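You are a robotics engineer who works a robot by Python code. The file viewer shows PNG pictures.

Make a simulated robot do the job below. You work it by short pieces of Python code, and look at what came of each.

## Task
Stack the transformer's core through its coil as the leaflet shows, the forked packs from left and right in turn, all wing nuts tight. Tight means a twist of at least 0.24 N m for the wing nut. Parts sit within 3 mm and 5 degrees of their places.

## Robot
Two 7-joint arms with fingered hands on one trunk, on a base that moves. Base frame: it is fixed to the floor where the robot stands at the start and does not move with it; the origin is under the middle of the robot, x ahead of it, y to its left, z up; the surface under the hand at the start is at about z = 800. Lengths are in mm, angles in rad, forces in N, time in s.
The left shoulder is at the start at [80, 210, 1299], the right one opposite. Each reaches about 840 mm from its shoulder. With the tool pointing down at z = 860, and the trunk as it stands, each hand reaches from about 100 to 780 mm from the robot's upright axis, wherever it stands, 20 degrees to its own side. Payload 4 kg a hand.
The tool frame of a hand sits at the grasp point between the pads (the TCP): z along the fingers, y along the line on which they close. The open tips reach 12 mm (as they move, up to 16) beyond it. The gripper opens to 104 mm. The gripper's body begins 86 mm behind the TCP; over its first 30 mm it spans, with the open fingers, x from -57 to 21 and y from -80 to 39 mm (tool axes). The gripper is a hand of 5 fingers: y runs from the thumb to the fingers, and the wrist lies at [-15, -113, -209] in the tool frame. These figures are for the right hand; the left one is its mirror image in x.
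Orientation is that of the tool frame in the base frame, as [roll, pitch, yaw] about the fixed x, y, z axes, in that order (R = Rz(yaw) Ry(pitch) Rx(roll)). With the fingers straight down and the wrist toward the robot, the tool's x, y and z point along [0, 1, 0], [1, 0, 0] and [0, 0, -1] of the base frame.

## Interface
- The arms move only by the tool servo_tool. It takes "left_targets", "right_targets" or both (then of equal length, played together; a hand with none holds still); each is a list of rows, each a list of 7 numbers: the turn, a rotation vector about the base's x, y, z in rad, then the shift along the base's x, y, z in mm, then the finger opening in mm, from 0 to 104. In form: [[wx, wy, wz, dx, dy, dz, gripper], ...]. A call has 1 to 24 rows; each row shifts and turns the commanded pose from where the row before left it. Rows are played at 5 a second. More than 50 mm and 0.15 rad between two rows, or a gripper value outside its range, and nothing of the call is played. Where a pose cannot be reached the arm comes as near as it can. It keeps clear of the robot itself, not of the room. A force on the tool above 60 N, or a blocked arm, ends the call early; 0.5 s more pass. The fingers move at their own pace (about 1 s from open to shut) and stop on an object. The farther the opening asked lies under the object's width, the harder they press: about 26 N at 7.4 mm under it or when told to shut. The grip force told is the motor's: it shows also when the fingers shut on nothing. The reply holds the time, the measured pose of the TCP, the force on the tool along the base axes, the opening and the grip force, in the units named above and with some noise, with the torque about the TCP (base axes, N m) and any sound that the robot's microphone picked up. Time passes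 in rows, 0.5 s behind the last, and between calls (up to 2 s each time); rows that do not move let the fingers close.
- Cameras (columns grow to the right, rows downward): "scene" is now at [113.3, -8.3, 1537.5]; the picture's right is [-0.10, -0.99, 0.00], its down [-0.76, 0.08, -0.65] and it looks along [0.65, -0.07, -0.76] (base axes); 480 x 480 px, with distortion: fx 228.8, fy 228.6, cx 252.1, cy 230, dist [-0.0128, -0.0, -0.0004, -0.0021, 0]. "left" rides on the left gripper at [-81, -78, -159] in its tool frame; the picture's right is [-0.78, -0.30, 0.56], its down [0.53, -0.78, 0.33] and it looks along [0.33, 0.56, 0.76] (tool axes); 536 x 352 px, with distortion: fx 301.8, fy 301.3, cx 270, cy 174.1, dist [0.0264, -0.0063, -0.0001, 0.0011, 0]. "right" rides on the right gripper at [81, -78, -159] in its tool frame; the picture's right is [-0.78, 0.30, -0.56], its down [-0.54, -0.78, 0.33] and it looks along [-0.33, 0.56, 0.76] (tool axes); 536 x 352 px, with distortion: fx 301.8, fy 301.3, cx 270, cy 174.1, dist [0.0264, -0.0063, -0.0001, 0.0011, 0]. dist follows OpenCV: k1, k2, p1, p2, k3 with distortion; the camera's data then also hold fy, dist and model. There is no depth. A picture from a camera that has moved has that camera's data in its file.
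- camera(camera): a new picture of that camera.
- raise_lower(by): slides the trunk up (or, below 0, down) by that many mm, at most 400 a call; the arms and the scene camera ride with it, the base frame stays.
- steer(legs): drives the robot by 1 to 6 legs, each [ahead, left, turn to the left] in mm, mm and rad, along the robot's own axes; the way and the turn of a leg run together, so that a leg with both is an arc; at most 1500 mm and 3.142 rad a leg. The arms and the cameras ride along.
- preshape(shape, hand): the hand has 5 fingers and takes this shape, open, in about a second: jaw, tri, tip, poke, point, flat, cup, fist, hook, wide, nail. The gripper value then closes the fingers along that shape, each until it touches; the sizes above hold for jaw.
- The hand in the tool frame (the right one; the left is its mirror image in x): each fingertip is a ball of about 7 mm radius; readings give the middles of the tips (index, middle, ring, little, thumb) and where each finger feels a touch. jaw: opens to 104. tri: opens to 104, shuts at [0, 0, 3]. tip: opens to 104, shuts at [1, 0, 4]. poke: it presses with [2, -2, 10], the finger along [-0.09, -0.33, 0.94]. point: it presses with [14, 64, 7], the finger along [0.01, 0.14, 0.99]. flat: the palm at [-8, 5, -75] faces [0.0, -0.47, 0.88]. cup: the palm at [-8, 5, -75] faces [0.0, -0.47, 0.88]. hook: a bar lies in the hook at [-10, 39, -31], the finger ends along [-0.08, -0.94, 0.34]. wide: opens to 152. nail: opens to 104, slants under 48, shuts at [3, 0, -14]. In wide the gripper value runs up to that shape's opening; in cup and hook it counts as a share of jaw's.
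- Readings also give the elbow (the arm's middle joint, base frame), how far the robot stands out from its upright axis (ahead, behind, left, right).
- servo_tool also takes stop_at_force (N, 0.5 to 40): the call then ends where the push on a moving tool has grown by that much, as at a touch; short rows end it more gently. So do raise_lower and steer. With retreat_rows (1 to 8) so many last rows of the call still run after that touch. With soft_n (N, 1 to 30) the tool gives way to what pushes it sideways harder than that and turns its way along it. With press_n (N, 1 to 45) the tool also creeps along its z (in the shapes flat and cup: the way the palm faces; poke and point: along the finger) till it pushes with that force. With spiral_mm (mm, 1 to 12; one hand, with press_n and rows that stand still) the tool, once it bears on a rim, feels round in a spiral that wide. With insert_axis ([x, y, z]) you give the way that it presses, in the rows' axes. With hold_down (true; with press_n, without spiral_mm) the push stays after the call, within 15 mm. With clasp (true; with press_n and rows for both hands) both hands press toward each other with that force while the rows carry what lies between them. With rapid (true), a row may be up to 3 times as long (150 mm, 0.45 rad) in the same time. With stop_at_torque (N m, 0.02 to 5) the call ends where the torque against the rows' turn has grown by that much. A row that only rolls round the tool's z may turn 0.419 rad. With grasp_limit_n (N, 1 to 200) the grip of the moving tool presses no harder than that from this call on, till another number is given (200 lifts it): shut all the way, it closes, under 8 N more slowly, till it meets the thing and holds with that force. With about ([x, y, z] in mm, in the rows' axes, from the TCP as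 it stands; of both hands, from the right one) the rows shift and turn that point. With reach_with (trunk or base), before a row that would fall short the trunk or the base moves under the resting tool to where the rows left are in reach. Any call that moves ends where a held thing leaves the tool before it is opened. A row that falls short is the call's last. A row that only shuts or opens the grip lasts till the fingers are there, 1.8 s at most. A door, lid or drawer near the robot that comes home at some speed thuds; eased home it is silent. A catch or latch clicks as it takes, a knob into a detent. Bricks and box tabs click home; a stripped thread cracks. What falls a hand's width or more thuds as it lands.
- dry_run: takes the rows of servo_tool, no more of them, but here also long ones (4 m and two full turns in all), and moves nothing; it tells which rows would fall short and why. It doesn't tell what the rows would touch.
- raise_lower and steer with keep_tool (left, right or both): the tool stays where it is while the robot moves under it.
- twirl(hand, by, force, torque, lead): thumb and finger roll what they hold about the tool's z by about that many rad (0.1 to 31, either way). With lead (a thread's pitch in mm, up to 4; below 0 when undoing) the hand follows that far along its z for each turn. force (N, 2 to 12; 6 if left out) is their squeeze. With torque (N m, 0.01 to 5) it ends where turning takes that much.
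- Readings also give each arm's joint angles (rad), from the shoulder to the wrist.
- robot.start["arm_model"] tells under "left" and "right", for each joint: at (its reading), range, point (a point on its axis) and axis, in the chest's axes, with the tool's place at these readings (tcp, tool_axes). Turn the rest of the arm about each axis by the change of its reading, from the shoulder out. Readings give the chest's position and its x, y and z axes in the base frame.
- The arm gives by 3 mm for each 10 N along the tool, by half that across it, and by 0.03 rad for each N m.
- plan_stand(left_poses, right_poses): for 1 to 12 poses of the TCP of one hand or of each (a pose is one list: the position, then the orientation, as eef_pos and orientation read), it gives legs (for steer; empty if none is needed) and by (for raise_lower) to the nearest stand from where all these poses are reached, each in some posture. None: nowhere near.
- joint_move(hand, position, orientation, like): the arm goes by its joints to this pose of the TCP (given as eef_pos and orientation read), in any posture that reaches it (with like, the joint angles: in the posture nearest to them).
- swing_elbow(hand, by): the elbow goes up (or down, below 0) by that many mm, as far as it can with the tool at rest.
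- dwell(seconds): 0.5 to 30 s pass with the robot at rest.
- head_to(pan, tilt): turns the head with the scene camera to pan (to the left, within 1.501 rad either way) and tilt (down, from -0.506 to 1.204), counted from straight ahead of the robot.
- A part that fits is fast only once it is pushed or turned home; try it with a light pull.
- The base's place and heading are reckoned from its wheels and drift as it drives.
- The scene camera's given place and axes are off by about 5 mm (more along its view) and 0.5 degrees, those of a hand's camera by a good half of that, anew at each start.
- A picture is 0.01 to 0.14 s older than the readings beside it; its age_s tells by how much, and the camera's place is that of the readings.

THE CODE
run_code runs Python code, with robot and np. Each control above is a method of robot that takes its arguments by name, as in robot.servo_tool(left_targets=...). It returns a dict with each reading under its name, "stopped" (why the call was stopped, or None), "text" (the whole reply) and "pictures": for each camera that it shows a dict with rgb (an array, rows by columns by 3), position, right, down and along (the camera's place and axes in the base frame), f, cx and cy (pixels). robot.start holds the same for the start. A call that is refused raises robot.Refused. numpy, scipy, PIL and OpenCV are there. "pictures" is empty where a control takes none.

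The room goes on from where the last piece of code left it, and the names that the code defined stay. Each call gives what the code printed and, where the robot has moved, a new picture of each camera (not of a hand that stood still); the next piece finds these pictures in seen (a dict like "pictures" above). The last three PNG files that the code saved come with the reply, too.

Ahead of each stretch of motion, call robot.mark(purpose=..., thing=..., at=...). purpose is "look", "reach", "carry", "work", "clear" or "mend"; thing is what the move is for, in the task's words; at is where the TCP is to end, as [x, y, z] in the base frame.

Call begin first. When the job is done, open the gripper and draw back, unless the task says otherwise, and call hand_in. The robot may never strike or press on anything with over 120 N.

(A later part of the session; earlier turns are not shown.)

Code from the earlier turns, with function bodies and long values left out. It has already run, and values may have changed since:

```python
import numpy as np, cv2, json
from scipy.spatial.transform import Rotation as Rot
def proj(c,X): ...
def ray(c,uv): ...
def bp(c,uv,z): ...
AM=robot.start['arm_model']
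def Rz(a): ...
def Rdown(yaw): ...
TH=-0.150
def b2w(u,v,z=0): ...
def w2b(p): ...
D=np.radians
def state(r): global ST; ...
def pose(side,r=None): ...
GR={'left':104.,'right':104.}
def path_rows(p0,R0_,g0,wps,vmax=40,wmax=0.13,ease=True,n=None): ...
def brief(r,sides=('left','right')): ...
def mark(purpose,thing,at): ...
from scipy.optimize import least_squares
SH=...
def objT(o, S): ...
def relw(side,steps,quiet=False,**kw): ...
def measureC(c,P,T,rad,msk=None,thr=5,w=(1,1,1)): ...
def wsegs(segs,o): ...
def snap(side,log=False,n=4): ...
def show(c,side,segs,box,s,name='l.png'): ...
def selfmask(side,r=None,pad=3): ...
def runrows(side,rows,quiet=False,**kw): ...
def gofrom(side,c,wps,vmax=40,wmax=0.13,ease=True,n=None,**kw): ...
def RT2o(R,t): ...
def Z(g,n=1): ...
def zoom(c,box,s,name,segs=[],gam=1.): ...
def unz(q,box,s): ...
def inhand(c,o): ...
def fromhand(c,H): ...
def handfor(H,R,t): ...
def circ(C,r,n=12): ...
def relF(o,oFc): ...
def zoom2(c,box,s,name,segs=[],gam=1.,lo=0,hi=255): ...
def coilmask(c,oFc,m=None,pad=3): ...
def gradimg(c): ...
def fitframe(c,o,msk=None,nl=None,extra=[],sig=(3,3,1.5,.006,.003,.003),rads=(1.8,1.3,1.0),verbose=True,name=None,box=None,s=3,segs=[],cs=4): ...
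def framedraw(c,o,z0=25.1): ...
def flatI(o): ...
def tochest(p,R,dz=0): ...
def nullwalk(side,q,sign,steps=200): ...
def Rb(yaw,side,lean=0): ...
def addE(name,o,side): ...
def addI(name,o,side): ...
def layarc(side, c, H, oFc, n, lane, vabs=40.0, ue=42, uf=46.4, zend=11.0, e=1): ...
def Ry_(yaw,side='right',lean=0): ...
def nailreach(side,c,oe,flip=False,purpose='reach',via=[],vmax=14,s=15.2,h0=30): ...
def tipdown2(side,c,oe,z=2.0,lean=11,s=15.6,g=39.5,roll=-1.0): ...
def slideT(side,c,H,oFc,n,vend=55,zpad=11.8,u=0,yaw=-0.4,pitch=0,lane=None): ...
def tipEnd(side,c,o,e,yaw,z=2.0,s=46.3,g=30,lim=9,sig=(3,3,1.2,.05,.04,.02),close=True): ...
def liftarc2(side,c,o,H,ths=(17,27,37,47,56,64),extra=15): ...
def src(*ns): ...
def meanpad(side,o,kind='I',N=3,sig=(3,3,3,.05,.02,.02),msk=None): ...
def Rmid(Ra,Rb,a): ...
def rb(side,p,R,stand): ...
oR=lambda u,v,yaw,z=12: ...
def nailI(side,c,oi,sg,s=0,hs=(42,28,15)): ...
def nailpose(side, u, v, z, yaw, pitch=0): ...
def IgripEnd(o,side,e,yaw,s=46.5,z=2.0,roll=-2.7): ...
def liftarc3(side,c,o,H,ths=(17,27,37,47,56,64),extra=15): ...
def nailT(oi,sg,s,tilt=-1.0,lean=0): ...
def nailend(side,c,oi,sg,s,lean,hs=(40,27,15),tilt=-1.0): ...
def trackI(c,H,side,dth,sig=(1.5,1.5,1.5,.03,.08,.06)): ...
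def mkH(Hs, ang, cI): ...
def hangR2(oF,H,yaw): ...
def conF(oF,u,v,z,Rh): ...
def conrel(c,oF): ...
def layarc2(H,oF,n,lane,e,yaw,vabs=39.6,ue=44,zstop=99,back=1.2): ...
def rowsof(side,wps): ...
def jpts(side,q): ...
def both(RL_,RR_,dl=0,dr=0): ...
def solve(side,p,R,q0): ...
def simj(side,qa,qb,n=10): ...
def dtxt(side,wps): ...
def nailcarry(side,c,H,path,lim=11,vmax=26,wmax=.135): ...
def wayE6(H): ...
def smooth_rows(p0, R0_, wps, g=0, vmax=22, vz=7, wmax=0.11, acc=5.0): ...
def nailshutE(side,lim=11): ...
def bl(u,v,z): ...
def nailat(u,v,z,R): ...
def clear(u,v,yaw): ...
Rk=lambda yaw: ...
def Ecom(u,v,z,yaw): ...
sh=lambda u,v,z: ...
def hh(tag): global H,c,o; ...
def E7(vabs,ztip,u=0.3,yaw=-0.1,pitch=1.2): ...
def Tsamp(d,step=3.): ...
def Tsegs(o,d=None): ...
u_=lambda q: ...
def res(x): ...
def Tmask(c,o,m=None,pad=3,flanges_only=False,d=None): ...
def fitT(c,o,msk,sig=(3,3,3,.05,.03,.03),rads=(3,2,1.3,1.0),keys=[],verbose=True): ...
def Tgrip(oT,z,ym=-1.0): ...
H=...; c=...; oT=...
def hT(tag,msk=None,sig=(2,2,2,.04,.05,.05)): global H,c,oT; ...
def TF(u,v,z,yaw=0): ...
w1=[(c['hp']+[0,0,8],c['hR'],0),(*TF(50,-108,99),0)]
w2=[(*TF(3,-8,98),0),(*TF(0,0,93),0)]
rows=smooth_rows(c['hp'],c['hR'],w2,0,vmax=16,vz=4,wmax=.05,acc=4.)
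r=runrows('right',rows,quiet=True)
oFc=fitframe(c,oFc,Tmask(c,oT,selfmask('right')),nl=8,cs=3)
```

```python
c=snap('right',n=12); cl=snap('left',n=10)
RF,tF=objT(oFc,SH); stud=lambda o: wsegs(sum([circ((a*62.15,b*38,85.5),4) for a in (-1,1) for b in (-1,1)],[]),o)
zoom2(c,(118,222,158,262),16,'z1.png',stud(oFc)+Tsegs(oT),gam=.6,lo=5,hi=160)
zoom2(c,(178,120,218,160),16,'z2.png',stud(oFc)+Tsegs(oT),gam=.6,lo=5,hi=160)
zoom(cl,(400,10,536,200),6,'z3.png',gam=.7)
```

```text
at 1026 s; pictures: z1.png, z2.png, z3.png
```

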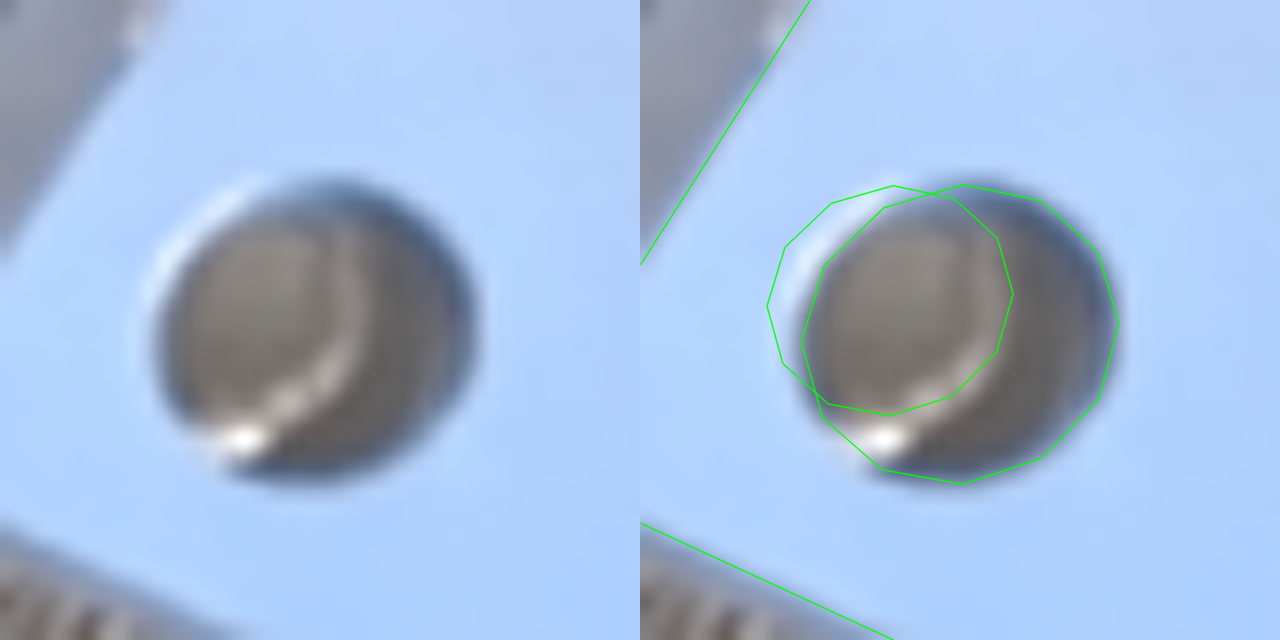

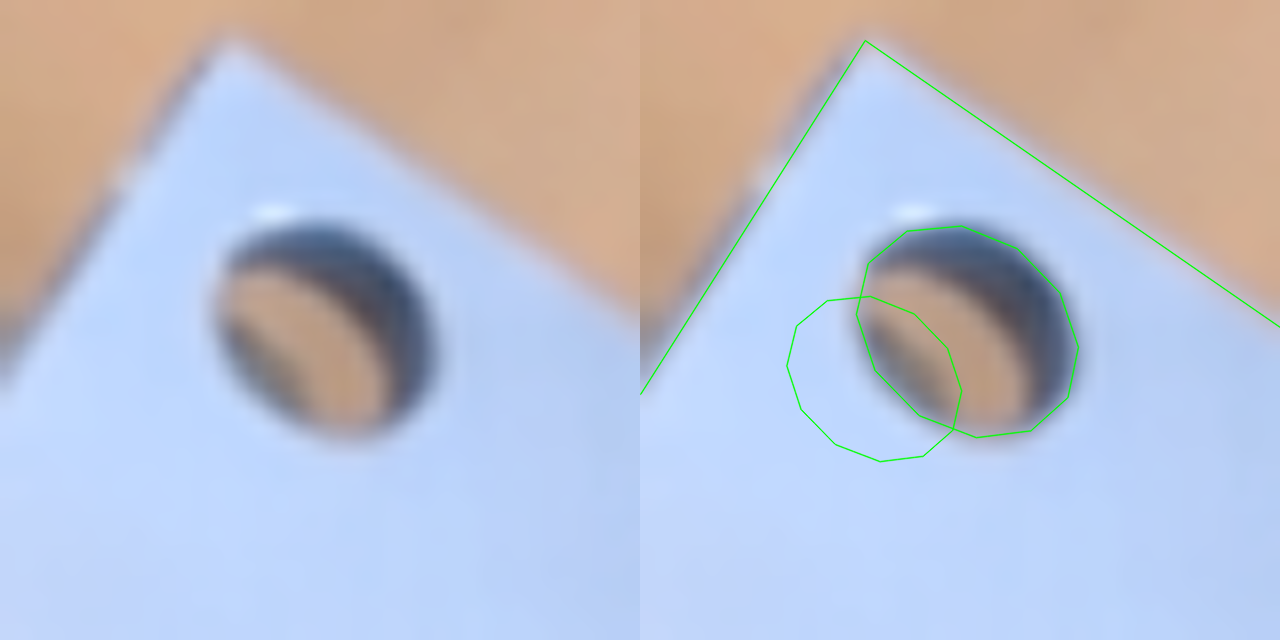

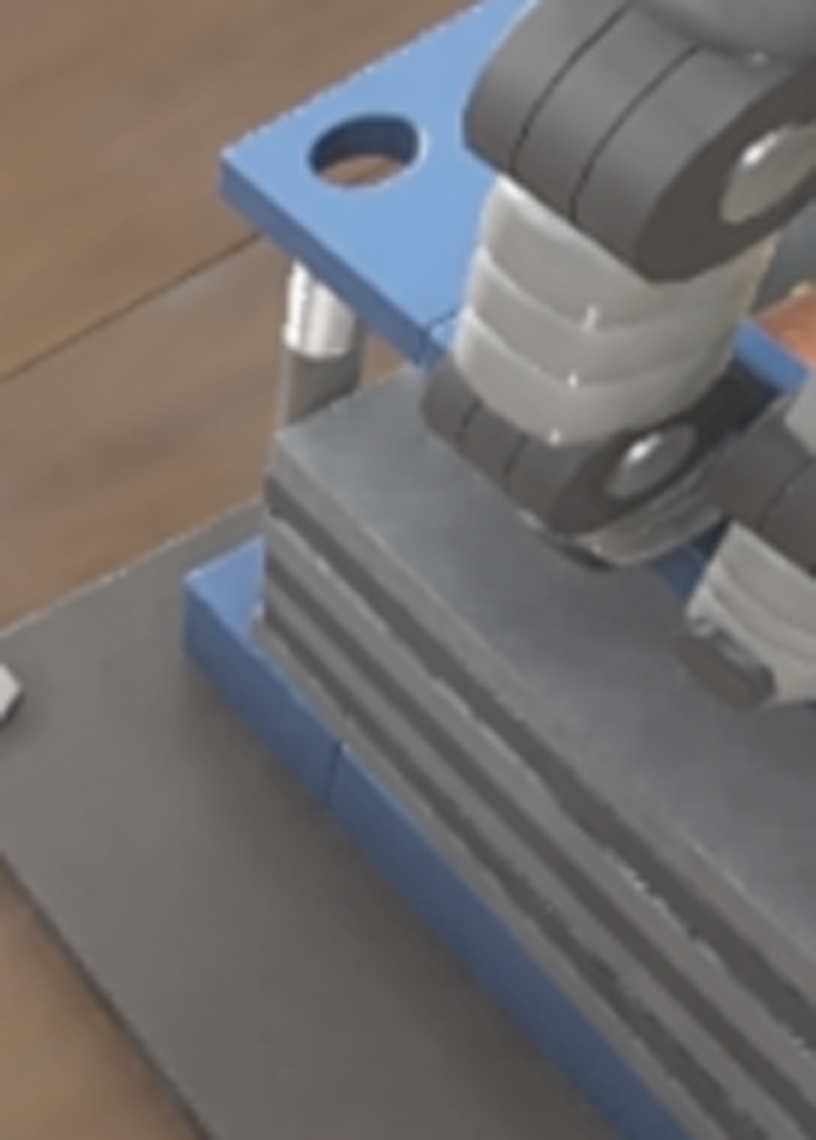

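```python
r=gofrom('right',c,[(*TF(0,-0.25,91),0),(*TF(0,-0.25,87.3),0)],vmax=2.5,wmax=.02,stop_at_force=3,quiet=True); print(r['stopped']); hT('near')
oFc=fitframe(c,oFc,Tmask(c,oT,selfmask('right')),nl=8,cs=2); print('rel',relF(oT,oFc))
c=snap('right',n=12)
zoom2(c,(118,222,158,262),16,'z1.png',stud(oFc)+Tsegs(oT),gam=.6,lo=5,hi=160)
zoom2(c,(178,120,218,160),16,'z2.png',stud(oFc)+Tsegs(oT),gam=.6,lo=5,hi=160)
```

```text
None
T [ 2.47  6.65 86.37] [ 0.91 -0.04 -0.59] {} n 151 med 0.11 sd [0.06 0.08 0.15] [0.05 0.14 0.14]
near t 1027.1 T in hand [-2.53  0.11 19.72] [-0.39  0.61  0.51] F [0.0, -0.1, -5.3] [0.02, -0.02, -0.04] 23.7 [[8.8, 49.3, -1.7], [-9.2, 49.4, 4.0], None, None, [-0.9, -46.3, -6.1]]
frame [ 2.85  5.8  -1.86] [ 0.39 -0.   -0.23] n 99 / 101 med 0.09 sd [0.06 0.11 0.75]
rel [-0.02  0.85 88.24  0.52 -0.36 -0.03]
at 1027 s; pictures: scene, right, z1.png, z2.png
```

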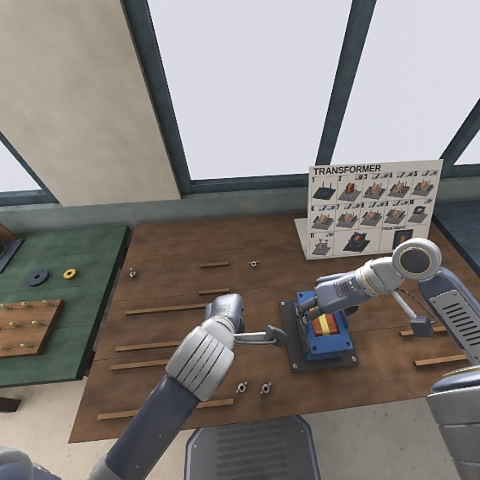

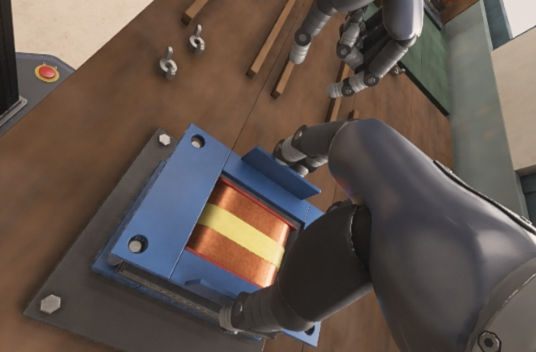

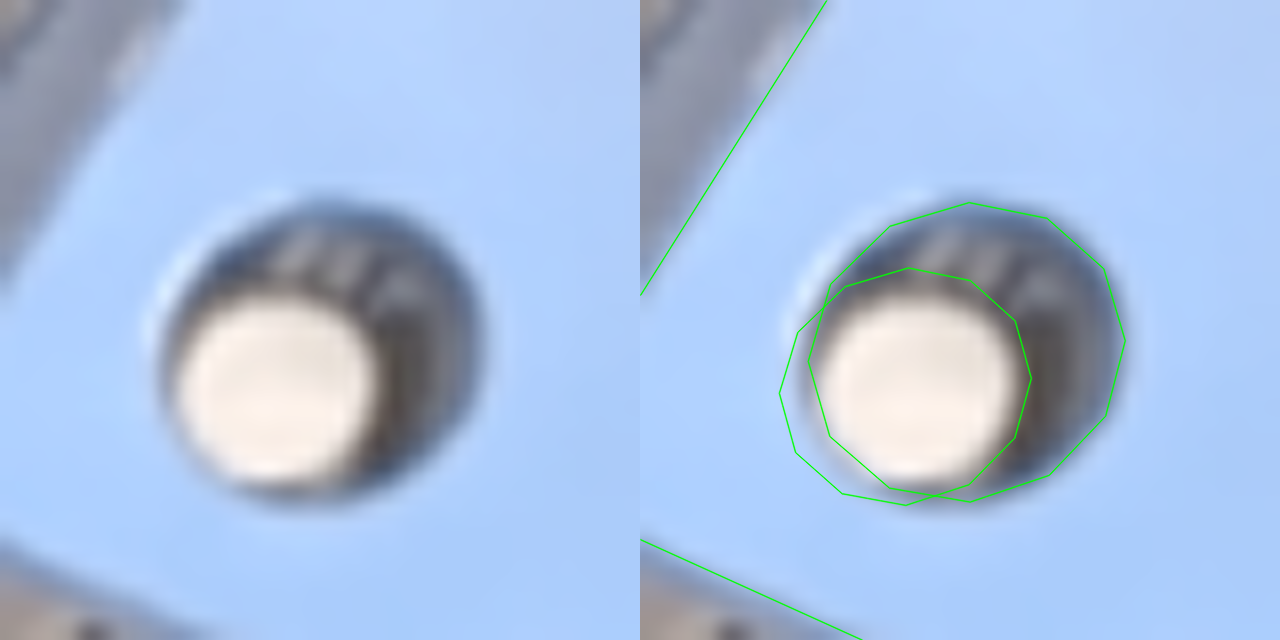

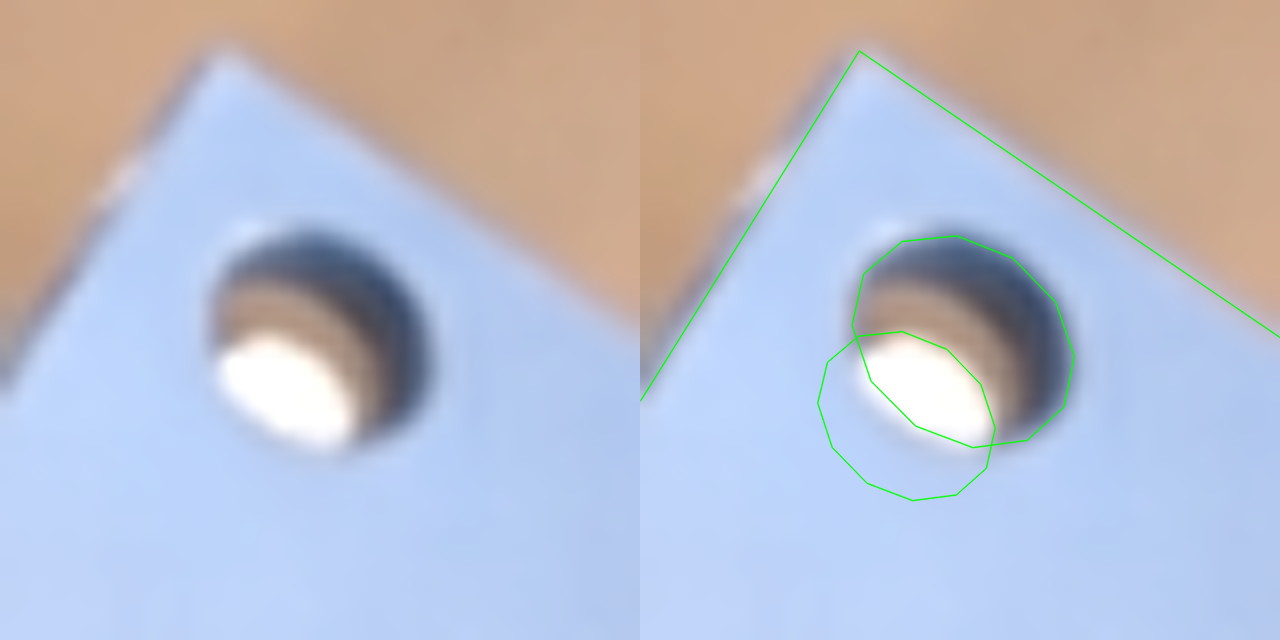

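```python
r=gofrom('right',c,[(*TF(0.1,0.1,86.5),0),(*TF(0.1,0.1,81),0),(*TF(0.1,0.1,67.0),0)],vmax=3.5,wmax=.01,stop_at_force=4.5); hT('down')
oFc=fitframe(c,oFc,Tmask(c,oT,selfmask('right')),nl=8,cs=2); print('rel',relF(oT,oFc))
show(c,'right',Tsegs(oT)+framedraw(c,oFc),(0,40,400,352),3)
```

```text
right p [ 707.9 -137.5  887.5] bench [  0.76   7.7  887.5 ] yaw 90.04 zaxis [ 0.03  0.01 -1.  ] F [-0.2, -0.1, -4.5] M [-0.04, 0.02, 0.02] w 87.3 gf 23.9
t 1029.4 stopped: stopped in row 8 (right hand): the force on the tool changed by as much as was asked; the commanded pose now lies on the row's line, as far along as the tool got ['right_touch: [[9.0, 49.4, 0.1], [-9.6, 48.2, 3.7], -, -, [-0.4, -46.1, -5.9]]', "right joints allow a turn about the tool's z of: [2.618, -0.524]", 'stops so far: 1', "stopped in row 8 (right hand): the force on the tool changed by as much as was asked; the commanded pose now lies on the row's line, as far along as the tool got"]
T [ 3.03  5.02 68.55] [ 0.03  0.15 -0.25] {} n 123 med 0.15 sd [0.06 0.1  0.18] [0.06 0.16 0.17]
down t 1029.4 T in hand [-2.06  0.04 19.65] [-0.28  0.88 -0.  ] F [-0.2, -0.1, -4.5] [-0.04, 0.02, 0.02] 23.9 [[9.0, 49.4, 0.1], [-9.6, 48.2, 3.7], None, None, [-0.4, -46.1, -5.9]]
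frame [ 2.92  5.48 -1.35] [ 0.49 -0.08 -0.14] n 97 / 100 med 0.1 sd [0.06 0.11 0.62]
rel [ 0.27 -0.55 69.89 -0.47 -0.11  0.23]
at 1029 s; pictures: scene, right, l.png
```

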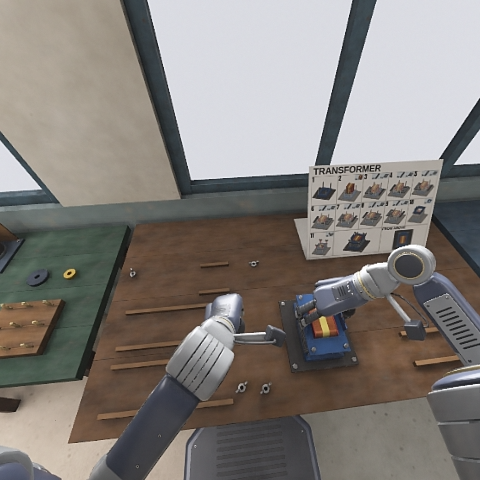

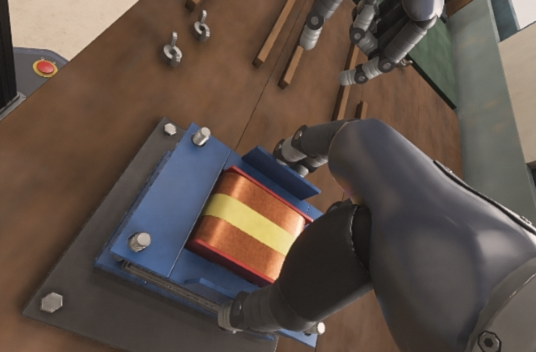

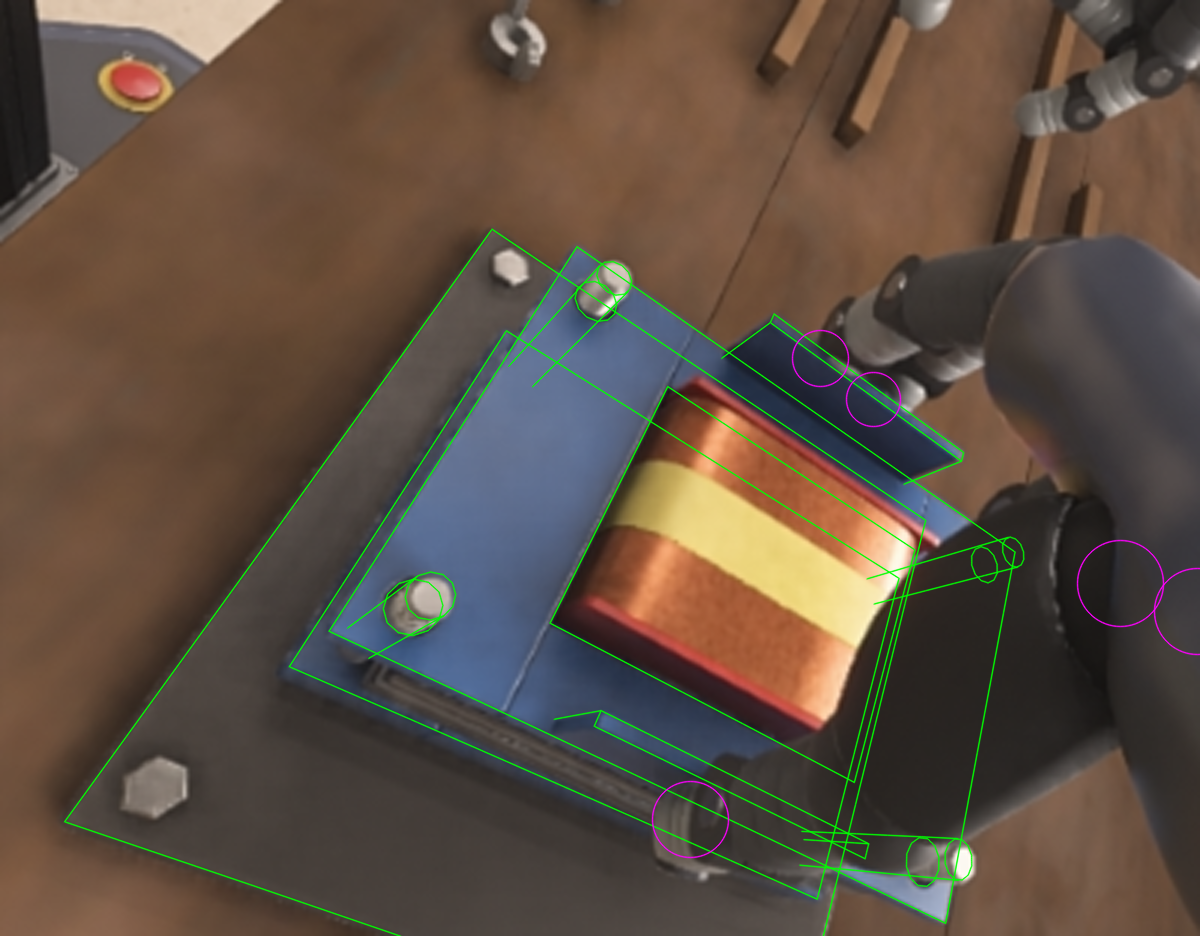

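```python
r=runrows('right',[[0,0,0,0,0,-1.5,0.],[0,0,0,0,0,-1.0,0.]]); 
mark('clear','top frame',pose('right')[0]+[0,0,55])
r=runrows('right',Z(104,2),quiet=True); print(r['right_ft_force'],r.get('right_touch'))
r=runrows('right',[[0,0,0,0,0,dz,104.] for dz in (6.,12.,18.,14.)])
c=snap('right',n=10); RF,tF=objT(oFc,SH); oT=RT2o(RF,RF@np.array([0,0,67.6])+tF)
oFc=fitframe(c,oFc,Tmask(c,oT,selfmask('right')),nl=8,cs=3); RF,tF=objT(oFc,SH); oT=RT2o(RF,RF@np.array([0,0,67.6])+tF)
oT=fitT(c,oT,coilmask(c,oFc,selfmask('right'),pad=1)); print('rel',relF(oT,oFc))
show(c,'right',Tsegs(oT)+stud(oFc),(0,40,400,352),3)
```

```text
right p [ 706.2 -137.7  887.1] bench [ -0.89   7.25 887.1 ] yaw 90.04 zaxis [ 0.03  0.01 -1.  ] F [-0.6, -0.5, 3.4] M [-0.05, 0.04, 0.0] w 86.7 gf 23.7
t 1029.9 stopped: None ['right_touch: [[8.9, 47.5, -1.3], [-9.0, 48.4, 3.2], -, -, [-0.2, -46.6, -6.8]]', "right joints allow a turn about the tool's z of: [2.618, -0.524]", 'stops so far: 1']
[0.2, 1.4, 0.0] [[9.2, 47.6, -8.4], None, None, None, None]
right p [ 709.2 -137.4  934.6] bench [  2.03   7.99 934.6 ] yaw 90.04 zaxis [ 0.03  0.01 -1.  ] F [-0.5, -0.4, 0.0] M [0.0, -0.01, 0.0] w 100.9 gf 0.0
t 1033.6 stopped: None ["right joints allow a turn about the tool's z of: [1.047, -0.524]", 'stops so far: 1']
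frame [ 2.06  4.91 -1.61] [ 0.35 -0.07 -0.14] n 76 / 80 med 0.08 sd [0.07 0.12 0.65]
T [ 1.82  3.62 66.87] [0.35 0.01 0.03] {} n 124 med 0.1 sd [0.07 0.15 0.31] [0.08 0.19 0.2 ]
rel [-0.07 -1.37 68.48 -0.    0.18  0.08]
at 1034 s; pictures: scene, right, l.png
```

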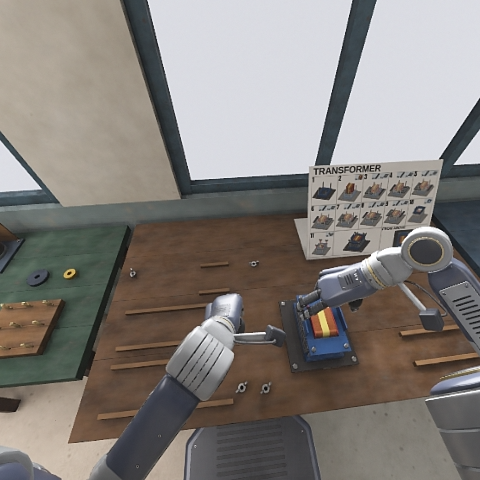

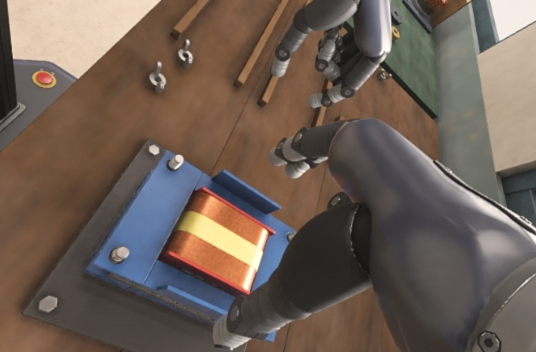

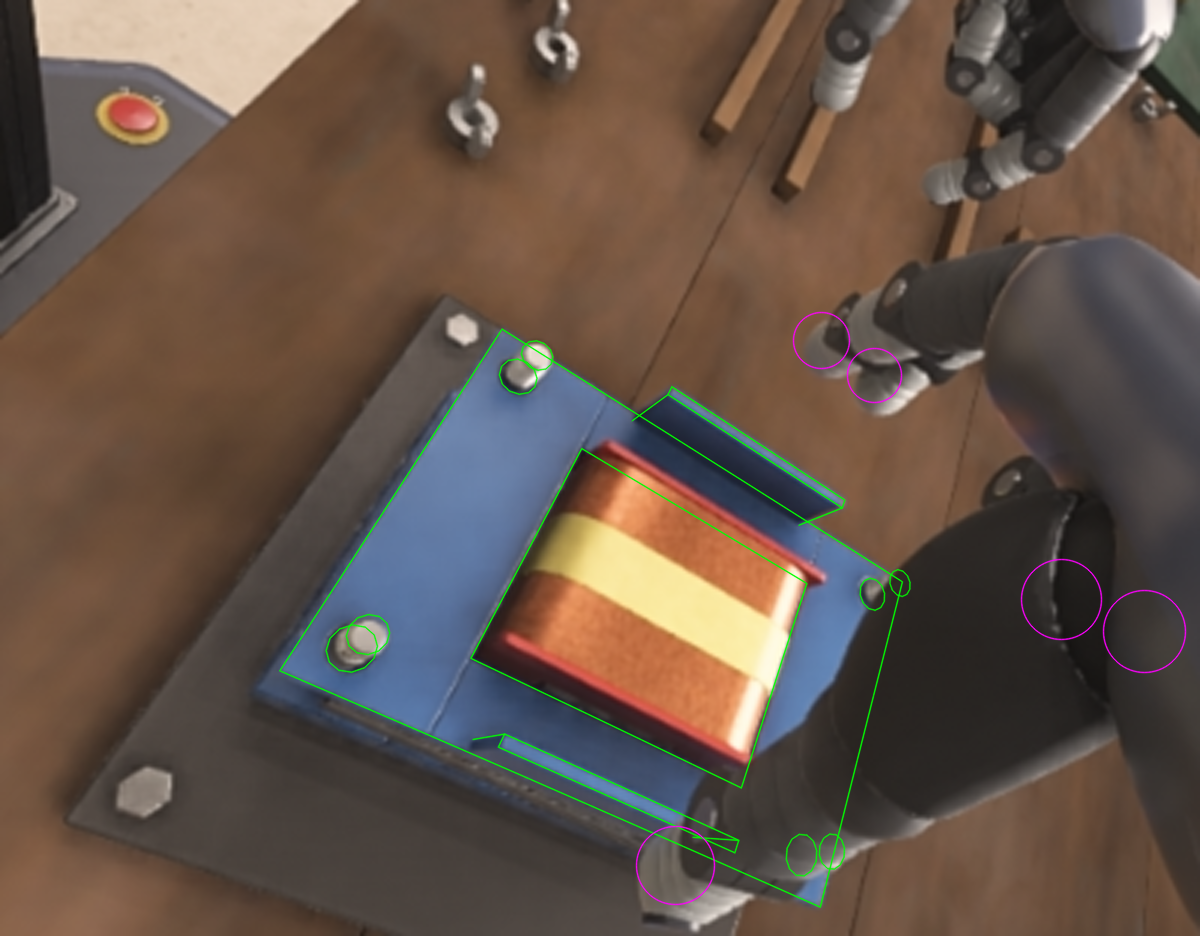

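```python
c=snap('right',n=12); cl=snap('left',n=12)
zoom(c,(135,30,210,105),12,'z1.png',gam=.8)
zoom(cl,(255,50,310,100),16,'z2.png',gam=.8)
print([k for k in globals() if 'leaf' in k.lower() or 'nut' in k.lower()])
import os; print(sorted(os.listdir('.'))[:200])
```

```text
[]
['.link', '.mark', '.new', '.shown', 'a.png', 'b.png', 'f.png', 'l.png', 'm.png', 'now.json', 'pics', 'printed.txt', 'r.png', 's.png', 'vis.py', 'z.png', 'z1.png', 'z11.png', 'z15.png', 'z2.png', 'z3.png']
at 1034 s; pictures: z1.png, z2.png
```

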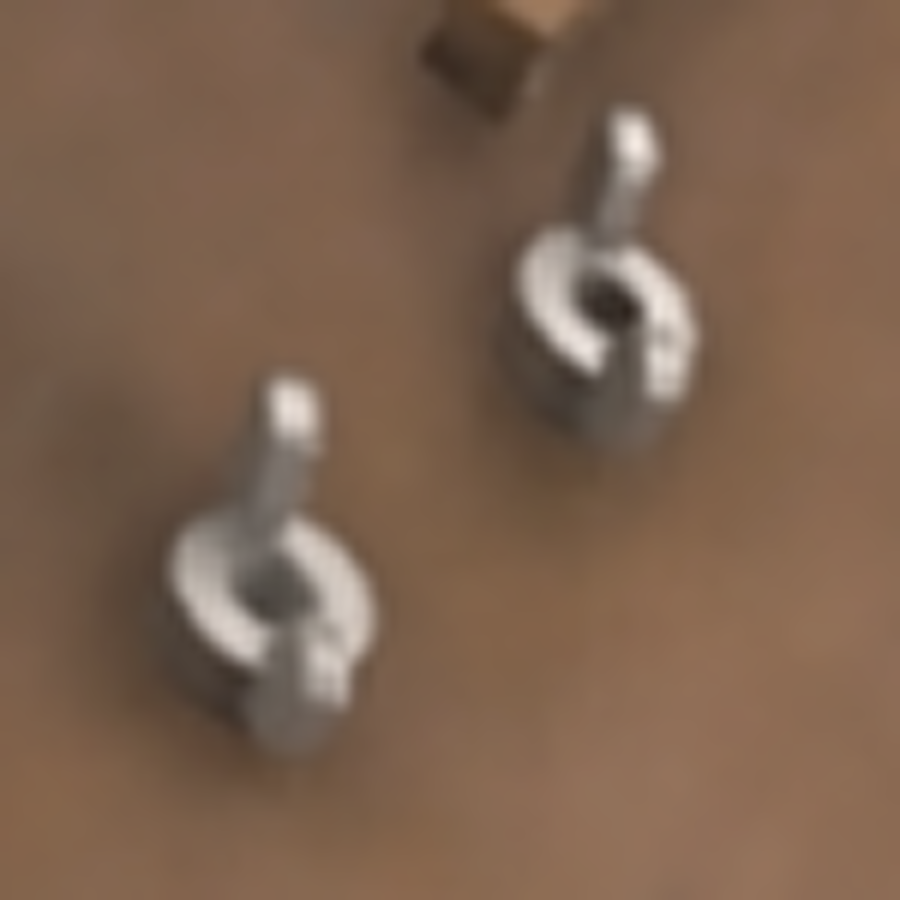

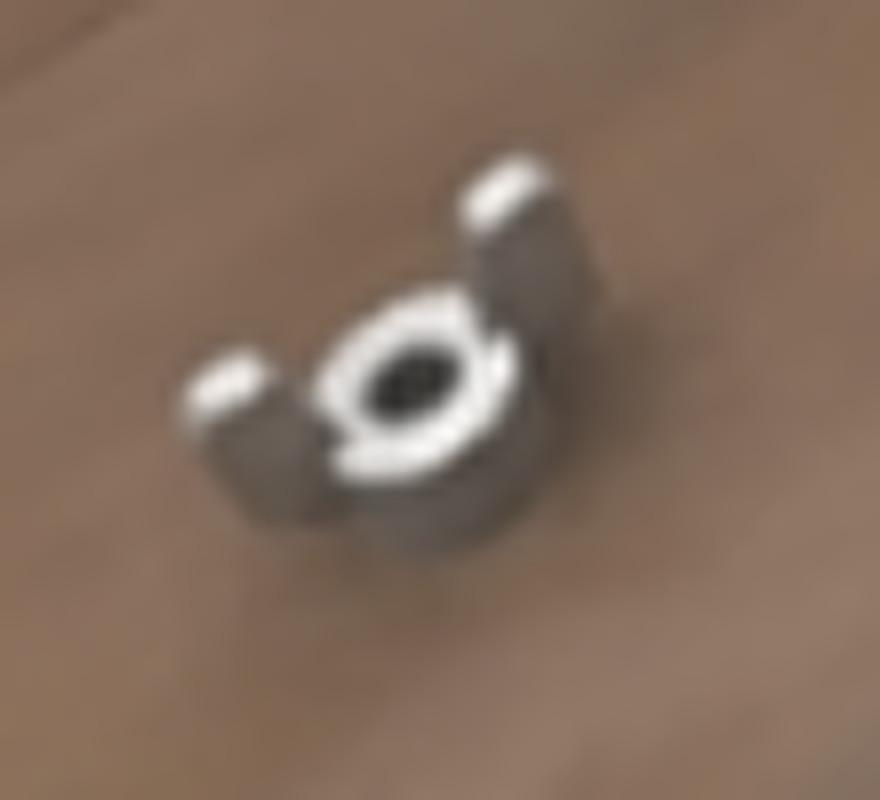

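```python
obsN={'N3':(cl,(255,50,310,100),16,[(412,383),(228,388),(503,192)],(220,156,-1.2)),'N2':(c,(135,30,210,105),12,[(272,590),(293,408),(327,675)],(-116,155,-1.5)),'N1':(c,(135,30,210,105),12,[(606,303),(633,143),(669,368)],(-109,208,-1.5))}
NUT={}
for k,(cc,B,s,q,p0) in obsN.items():
    best=None
    for a0 in (0,90,180,270):
        def res(x):
            u,v,a,rw,zt=x; d=np.array([np.cos(a),np.sin(a)])
            P=[b2w(u,v,800+p0[2]+8),b2w(u+rw*d[0],v+rw*d[1],800+p0[2]+zt),b2w(u-rw*d[0],v-rw*d[1],800+p0[2]+zt)]
            return np.concatenate([proj(cc,P[i])-unz(q[i],B,s) for i in range(3)])
        sol=least_squares(res,[p0[0],p0[1],D(a0),14,21])
        if sol.x[3]>0 and (best is None or sol.cost<best.cost): best=sol
    x=best.x; print(k,x[:2].round(1),np.degrees(x[2]).round(1)%180,'rw',x[3].round(1),'zt',x[4].round(1),best.fun.round(2)); NUT[k]=np.array([x[0],x[1],p0[2],x[2]%np.pi,0,0])
NUT['N4']=np.array([217,532,-1,D(18),0,0])
print(AM['left']['range']); print(ST['left_joint angles'],ST['right_joint angles'])
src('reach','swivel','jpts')
```

```text
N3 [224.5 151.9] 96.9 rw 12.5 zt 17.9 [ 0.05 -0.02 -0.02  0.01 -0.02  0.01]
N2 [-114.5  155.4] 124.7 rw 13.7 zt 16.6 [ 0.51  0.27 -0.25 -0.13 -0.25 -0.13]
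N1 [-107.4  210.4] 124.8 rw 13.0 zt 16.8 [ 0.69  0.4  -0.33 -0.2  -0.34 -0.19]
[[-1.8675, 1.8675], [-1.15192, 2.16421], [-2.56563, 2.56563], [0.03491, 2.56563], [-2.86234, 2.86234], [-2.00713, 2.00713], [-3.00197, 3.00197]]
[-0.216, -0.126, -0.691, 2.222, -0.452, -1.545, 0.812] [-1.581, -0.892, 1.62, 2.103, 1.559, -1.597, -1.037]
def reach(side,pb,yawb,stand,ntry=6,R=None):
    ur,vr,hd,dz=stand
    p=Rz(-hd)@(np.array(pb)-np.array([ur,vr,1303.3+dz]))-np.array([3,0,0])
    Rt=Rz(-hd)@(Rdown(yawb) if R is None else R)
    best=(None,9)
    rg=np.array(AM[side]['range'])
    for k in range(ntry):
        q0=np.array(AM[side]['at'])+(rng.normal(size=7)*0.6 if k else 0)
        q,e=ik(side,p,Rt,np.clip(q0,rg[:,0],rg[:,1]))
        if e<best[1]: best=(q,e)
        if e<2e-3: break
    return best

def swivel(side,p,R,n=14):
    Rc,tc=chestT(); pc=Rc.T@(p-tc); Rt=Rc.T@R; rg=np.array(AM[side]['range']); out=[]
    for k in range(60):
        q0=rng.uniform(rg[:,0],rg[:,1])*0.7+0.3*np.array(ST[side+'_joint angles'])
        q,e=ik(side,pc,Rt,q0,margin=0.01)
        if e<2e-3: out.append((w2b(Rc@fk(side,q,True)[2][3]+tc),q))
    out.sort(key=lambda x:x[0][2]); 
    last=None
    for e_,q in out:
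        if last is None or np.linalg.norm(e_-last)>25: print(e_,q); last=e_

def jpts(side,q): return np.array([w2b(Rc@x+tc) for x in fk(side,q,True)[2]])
at 1034 s; pictures: none, as the robot has not moved
```

```python
pl,Rl=pose('left'); pr,Rr=pose('right')
RN=Ry_(7,'left',0)
wl=[(b2w(224.5,162,842),RN,30)]; wr=[(b2w(50,-280,935),Ry_(70,'right',0),60)]
print(dtxt('left',wl),dtxt('right',wr))
a,b=both(path_rows(pl,Rl,GR['left'],wl,vmax=28),path_rows(pr,Rr,104,wr,vmax=32)); print(len(a))
mark('reach','wing nut',b2w(224.5,162,815))
r=state(robot.servo_tool(left_targets=a,right_targets=b)); GR['left']=30; GR['right']=60; brief(r,('left','right'))
c=snap('left',n=12); q=proj(c,b2w(224.5,152,808)); print(q); BN=(int(q[0])-40,int(q[1])-40,int(q[0])+40,int(q[1])+40)
zoom(c,BN,12,'z.png',gam=.8)
```

```text
every row is in reach every row is in reach
11
left p [951.7 -17.6 841.7] bench [223.9  162.69 841.7 ] yaw 7.23 zaxis [ 0. -0. -1.] F [-0.2, -0.2, 0.3] M [0.02, 0.01, -0.01] w 29.1 gf 0.0
right p [ 712.3 -428.5  934.3] bench [  48.59 -279.38  934.3 ] yaw 69.8 zaxis [-0.01  0.   -1.  ] F [0.0, 0.9, -0.7] M [0.01, 0.02, 0.0] w 60.0 gf 0.0
t 1036.8 stopped: None ["left joints allow a turn about the tool's z of: [2.443, -1.571]", "right joints allow a turn about the tool's z of: [2.793, -0.349]", 'stops so far: 1']
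[307.39 230.03]
at 1037 s; pictures: scene, right, left, z.png
```

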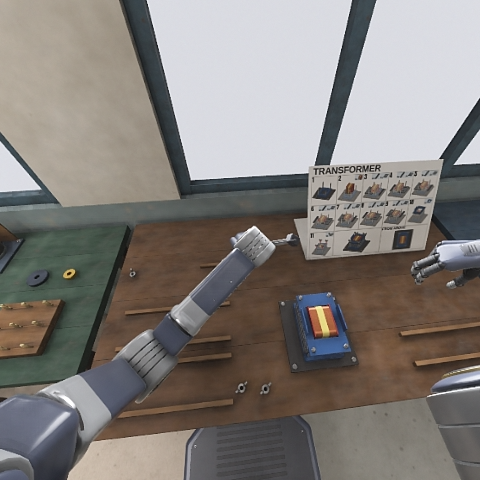

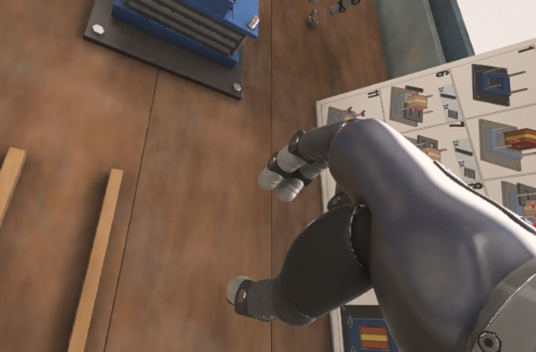

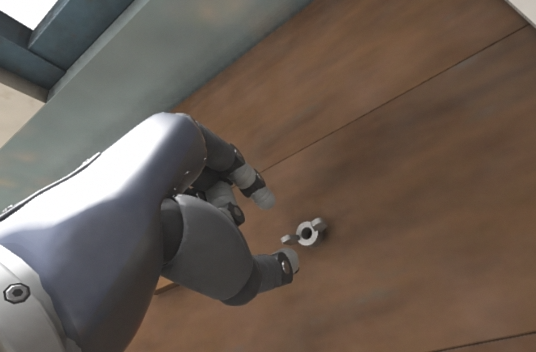

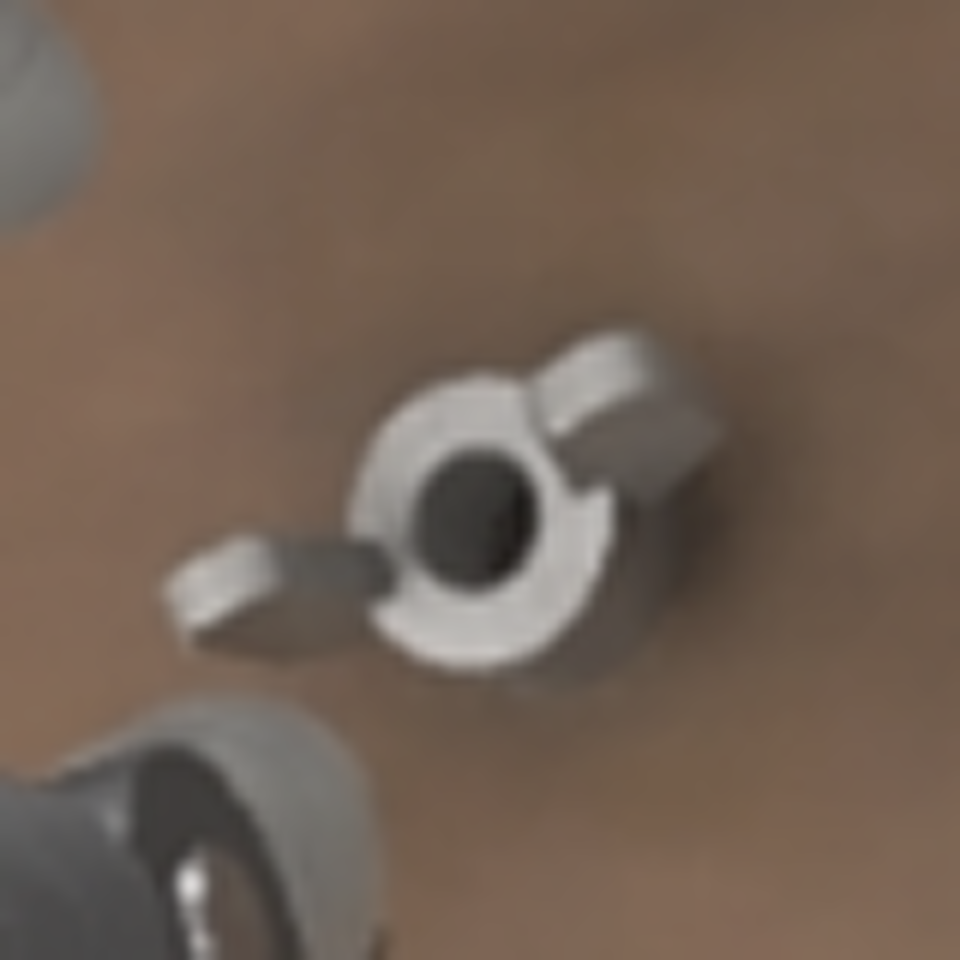

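```python
u_=lambda q: unz(q,BN,12)
# hub ring (top) and foot
ring=[(480,372),(400,408),(352,510),(385,630),(470,670),(560,630),(608,540)]; foot=[(560,700),(630,665),(685,575)]; hole=[(482,445),(412,520),(470,592),(540,515)]
def res(x):
    u,v,zt,R,zb,rh=x; out=[]
    for q in ring: p=w2b(bp(c,u_(q),800+zt)); out.append(np.hypot(p[0]-u,p[1]-v)-R)
    for q in hole: p=w2b(bp(c,u_(q),800+zt)); out.append(np.hypot(p[0]-u,p[1]-v)-rh)
    for q in foot: p=w2b(bp(c,u_(q),800+zb)); out.append(np.hypot(p[0]-u,p[1]-v)-R)
    return np.r_[np.array(out)/.15,(zb+1.0)/.3]
sol=least_squares(res,[224,152,7,8.5,-1,4]); print(sol.x.round(2),(sol.fun*.15).round(2)); un,vn,zt,Rn,zb,rh=sol.x
# wing faces: the plane through the axis, shifted 2 mm toward the camera
def onface(q,a,off):
    n=Rz(TH)@np.array([-np.sin(a),np.cos(a),0]); d=ray(c,u_(q))[0]; p0=b2w(un,vn,800+zb)+n*off; s=((p0-c['position'])@n)/(d@n); X=c['position']+s*d-b2w(un,vn,800+zb)
    return (Rz(-TH-a)@X)[[0,2]].round(1)
for a in (95,97,99):
    print(a,'far',[onface(q,D(a),2).tolist() for q in ((185,640),(272,588),(385,600),(290,660),(372,628))],'near',[onface(q,D(a),2).tolist() for q in ((553,432),(642,378),(720,437),(660,495),(578,490))])
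print('other face tops',[onface(q,D(97),-2).tolist() for q in ((160,585),(250,532),(528,385),(620,330))])
```

```text
[222.34 152.71   9.66   8.72  -1.     4.29] [ 0.1   0.04 -0.25 -0.04  0.09 -0.06 -0.04  0.11  0.    0.01 -0.12  0.29 -0.12 -0.    0.  ]
95 far [[16.2, 19.9], [9.4, 20.8], [7.2, 11.0], [15.1, 9.4], [9.9, 7.9]] near [[-10.6, 21.9], [-16.8, 22.8], [-15.5, 9.7], [-9.5, 5.8], [-7.3, 12.5]]
97 far [[15.6, 21.2], [9.1, 21.5], [7.0, 11.6], [14.6, 10.7], [9.6, 8.8]] near [[-10.2, 21.0], [-16.3, 21.4], [-15.0, 8.3], [-9.2, 4.9], [-7.0, 11.8]]
99 far [[15.1, 22.5], [8.8, 22.3], [6.8, 12.2], [14.1, 11.9], [9.3, 9.6]] near [[-9.8, 20.2], [-15.9, 20.1], [-14.6, 7.0], [-8.9, 4.1], [-6.7, 11.2]]
other face tops [[16.2, 20.7], [9.5, 20.8], [-9.2, 19.1], [-15.6, 19.4]]
at 1037 s; pictures: none, as the robot has not moved
```

```python
ND=dict(R=8.7,h=10.5,rh=4.3,w=2.0,zt=21.0,r1=9.5,r2=15.9)
def wingpoly(d): return [(7.0,10.5),(d['r1']-.2,d['zt']-.6),(d['r1']+.5,d['zt']),(d['r2']-.4,d['zt']),(d['r2']+.6,d['zt']-1.5),(15,9.5),(9,5),(8.6,5)]
def Nsegs(o,d=None):
    d=d or ND; s=circ((0,0,d['h']),d['R'])+circ((0,0,d['h']),d['rh'])+circ((0,0,0),d['R']); W=wingpoly(d)
    for sg in (-1,1):
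        for y in (-d['w'],d['w']): s+=[((sg*W[i][0],y,W[i][1]),(sg*W[i+1][0],y,W[i+1][1])) for i in range(len(W)-1)]
    return wsegs(s,o)
def Nsamp(d):
    P=[];T_=[];K=[]
    for r_,k,n in ((d['rh'],'h',20),(d['R'],'r',36)):
        for a in np.arange(n)*2*np.pi/n: P.append([r_*np.cos(a),r_*np.sin(a),d['h']]); T_.append([-np.sin(a),np.cos(a),0]); K.append(k)
    for sg in (-1,1):
        for y in (-d['w'],d['w']):
            for r_ in np.linspace(d['r1']+1.2,d['r2']-1.2,4): P.append([sg*r_,y,d['zt']]); T_.append([1,0,0]); K.append('w')
        for r_ in (d['r1'],d['r2']):
            for y in (-.7,.7): P.append([sg*r_,y,d['zt']-.3]); T_.append([0,1,0]); K.append('e')
    return np.array(P,float),np.array(T_,float),np.array(K)
def Nmask(c,o,m=None,pad=1,wings_only=False,d=None):
    d=d or ND; m=np.zeros((352,536),np.uint8) if m is None else m.copy(); R,t=objT(o,SH)
    def hull(P):
        h=cv2.convexHull(np.round(proj(c,np.array(P,float)@R.T+t)).astype(np.int32)); cv2.fillPoly(m,[h],1)
        if pad: cv2.polylines(m,[h],True,1,2*pad)
    for sg in (-1,1): hull([(sg*r_,y,z) for r_,z in wingpoly(d) for y in (-d['w'],d['w']) if z>=d['h'] or not wings_only]+[(sg*15.3,y,d['h']) for y in (-2,2)])
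    if not wings_only: hull([(d['R']*np.cos(a),d['R']*np.sin(a),z) for a in np.arange(12)*np.pi/6 for z in (0,d['h'])])
    return m
def fitN(c,o,msk=None,sig=(2,2,.5,.15,.002,.002),rads=(2.5,1.6,1.1),keys=[],verbose=True,extra=None,cs=0):
    o=np.array(o,float); sig=np.array(sig,float); d=dict(ND)
    if cs:
        P,T_,K=Nsamp(d); gx,gy=gradimg(c); best=(-1,None)
        for da in D(np.array([-8,-4,0,4,8.])):
            o2=o.copy(); o2[3]+=da; R,t=objT(o2,SH); W=P@R.T+t; uv=proj(c,W); tt=proj(c,W+T_@R.T*.5)-uv; tt/=np.linalg.norm(tt,axis=1,keepdims=True); n=np.c_[-tt[:,1],tt[:,0]]
            J=np.stack([proj(c,W+Rz(TH)[:,a])-uv for a in range(2)],-1); g=np.array(np.meshgrid(np.arange(-cs,cs+.1,.5),np.arange(-cs,cs+.1,.5))).reshape(2,-1)
            q=uv[:,:,None]+J@g; x=np.clip(np.round(q[:,0]).astype(int),0,535); y=np.clip(np.round(q[:,1]).astype(int),0,351)
            e=np.linalg.norm(gx[y,x]*n[:,0,None,None]+gy[y,x]*n[:,1,None,None],axis=-1); 
            if msk is not None: e=e*(msk[y,x]==0)
            s_=(e/(e+15)).mean(0); k=s_.argmax()
            if s_[k]>best[0]: o3=o2.copy(); o3[:2]+=g[:,k]; best=(s_[k],o3)
        o=best[1]
    mu=o.copy(); x=np.r_[o,[d[k] for k in keys]]
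    for rad in rads:
        d.update(zip(keys,x[6:])); P,T_,K=Nsamp(d); R,t=objT(x[:6],SH); W=P@R.T+t; uv=np.clip(np.round(proj(c,W)).astype(int),0,[535,351])
        wm=Nmask(c,x[:6],pad=1,wings_only=True,d=d); j=np.where((wm[uv[:,1],uv[:,0]]==0)|(K=='w')|(K=='e'))[0]
        i,m,n=measureC(c,W[j],T_[j]@R.T,rad,msk,thr=8); j=j[i]
        def res(x):
            dd=dict(d); dd.update(zip(keys,x[6:])); Q=Nsamp(dd)[0][j] if keys else P[j]; R,t=objT(x[:6],SH); r=((proj(c,Q@R.T+t)-m)*n).sum(1); s_=0.3 if rad<2 else .7
            return np.r_[np.sign(r)*s_*np.sqrt(np.log1p((r/s_)**2))/0.3,(x[:6]-mu)/sig,[] if extra is None else extra(R,t)]
        sol=least_squares(res,x,x_scale=[1,1,1,.03,.03,.03]+[1]*len(keys)); x=sol.x
    sd=np.sqrt(np.diag(np.linalg.inv(sol.jac.T@sol.jac)))
    if verbose: print('N',x[:3].round(2),np.degrees(x[3:6]).round(1),{k:round(float(v),2) for k,v in zip(keys,x[6:])},'n',len(j),'med',(np.median(np.abs(sol.fun[:len(j)]))*.3).round(2),'sd',sd[:3].round(2),np.degrees(sd[3:6]).round(1))
    if keys: ND.update(zip(keys,map(float,x[6:])))
    return x[:6]
oN=fitN(c,[un,vn,-1,D(97),0,0],keys=['R','rh','w','zt','r1','r2'],sig=(2,2,.05,.15,.002,.002))
print('other view'); oN2=fitN(cl,NUT['N3']*[1,1,0,1,0,0]+[-1.5,1,-1,0,0,0],cs=3,rads=(1.6,1.1,.9))
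zoom2(c,BN,9,'z.png',Nsegs(oN),gam=.8)
```

```text
N [222.4  152.85  -1.  ] [95.9  0.  -0. ] {'R': 8.61, 'rh': 4.27, 'w': 1.86, 'zt': 20.68, 'r1': 8.97, 'r2': 16.06} n 67 med 0.07 sd [0.05 0.06 0.05] [0.3 0.1 0.1]
other view
N [221.12 152.29  -1.04] [96.2 -0.   0. ] {} n 60 med 0.15 sd [0.56 0.13 0.47] [0.7 0.1 0.1]
at 1037 s; pictures: z.png
```

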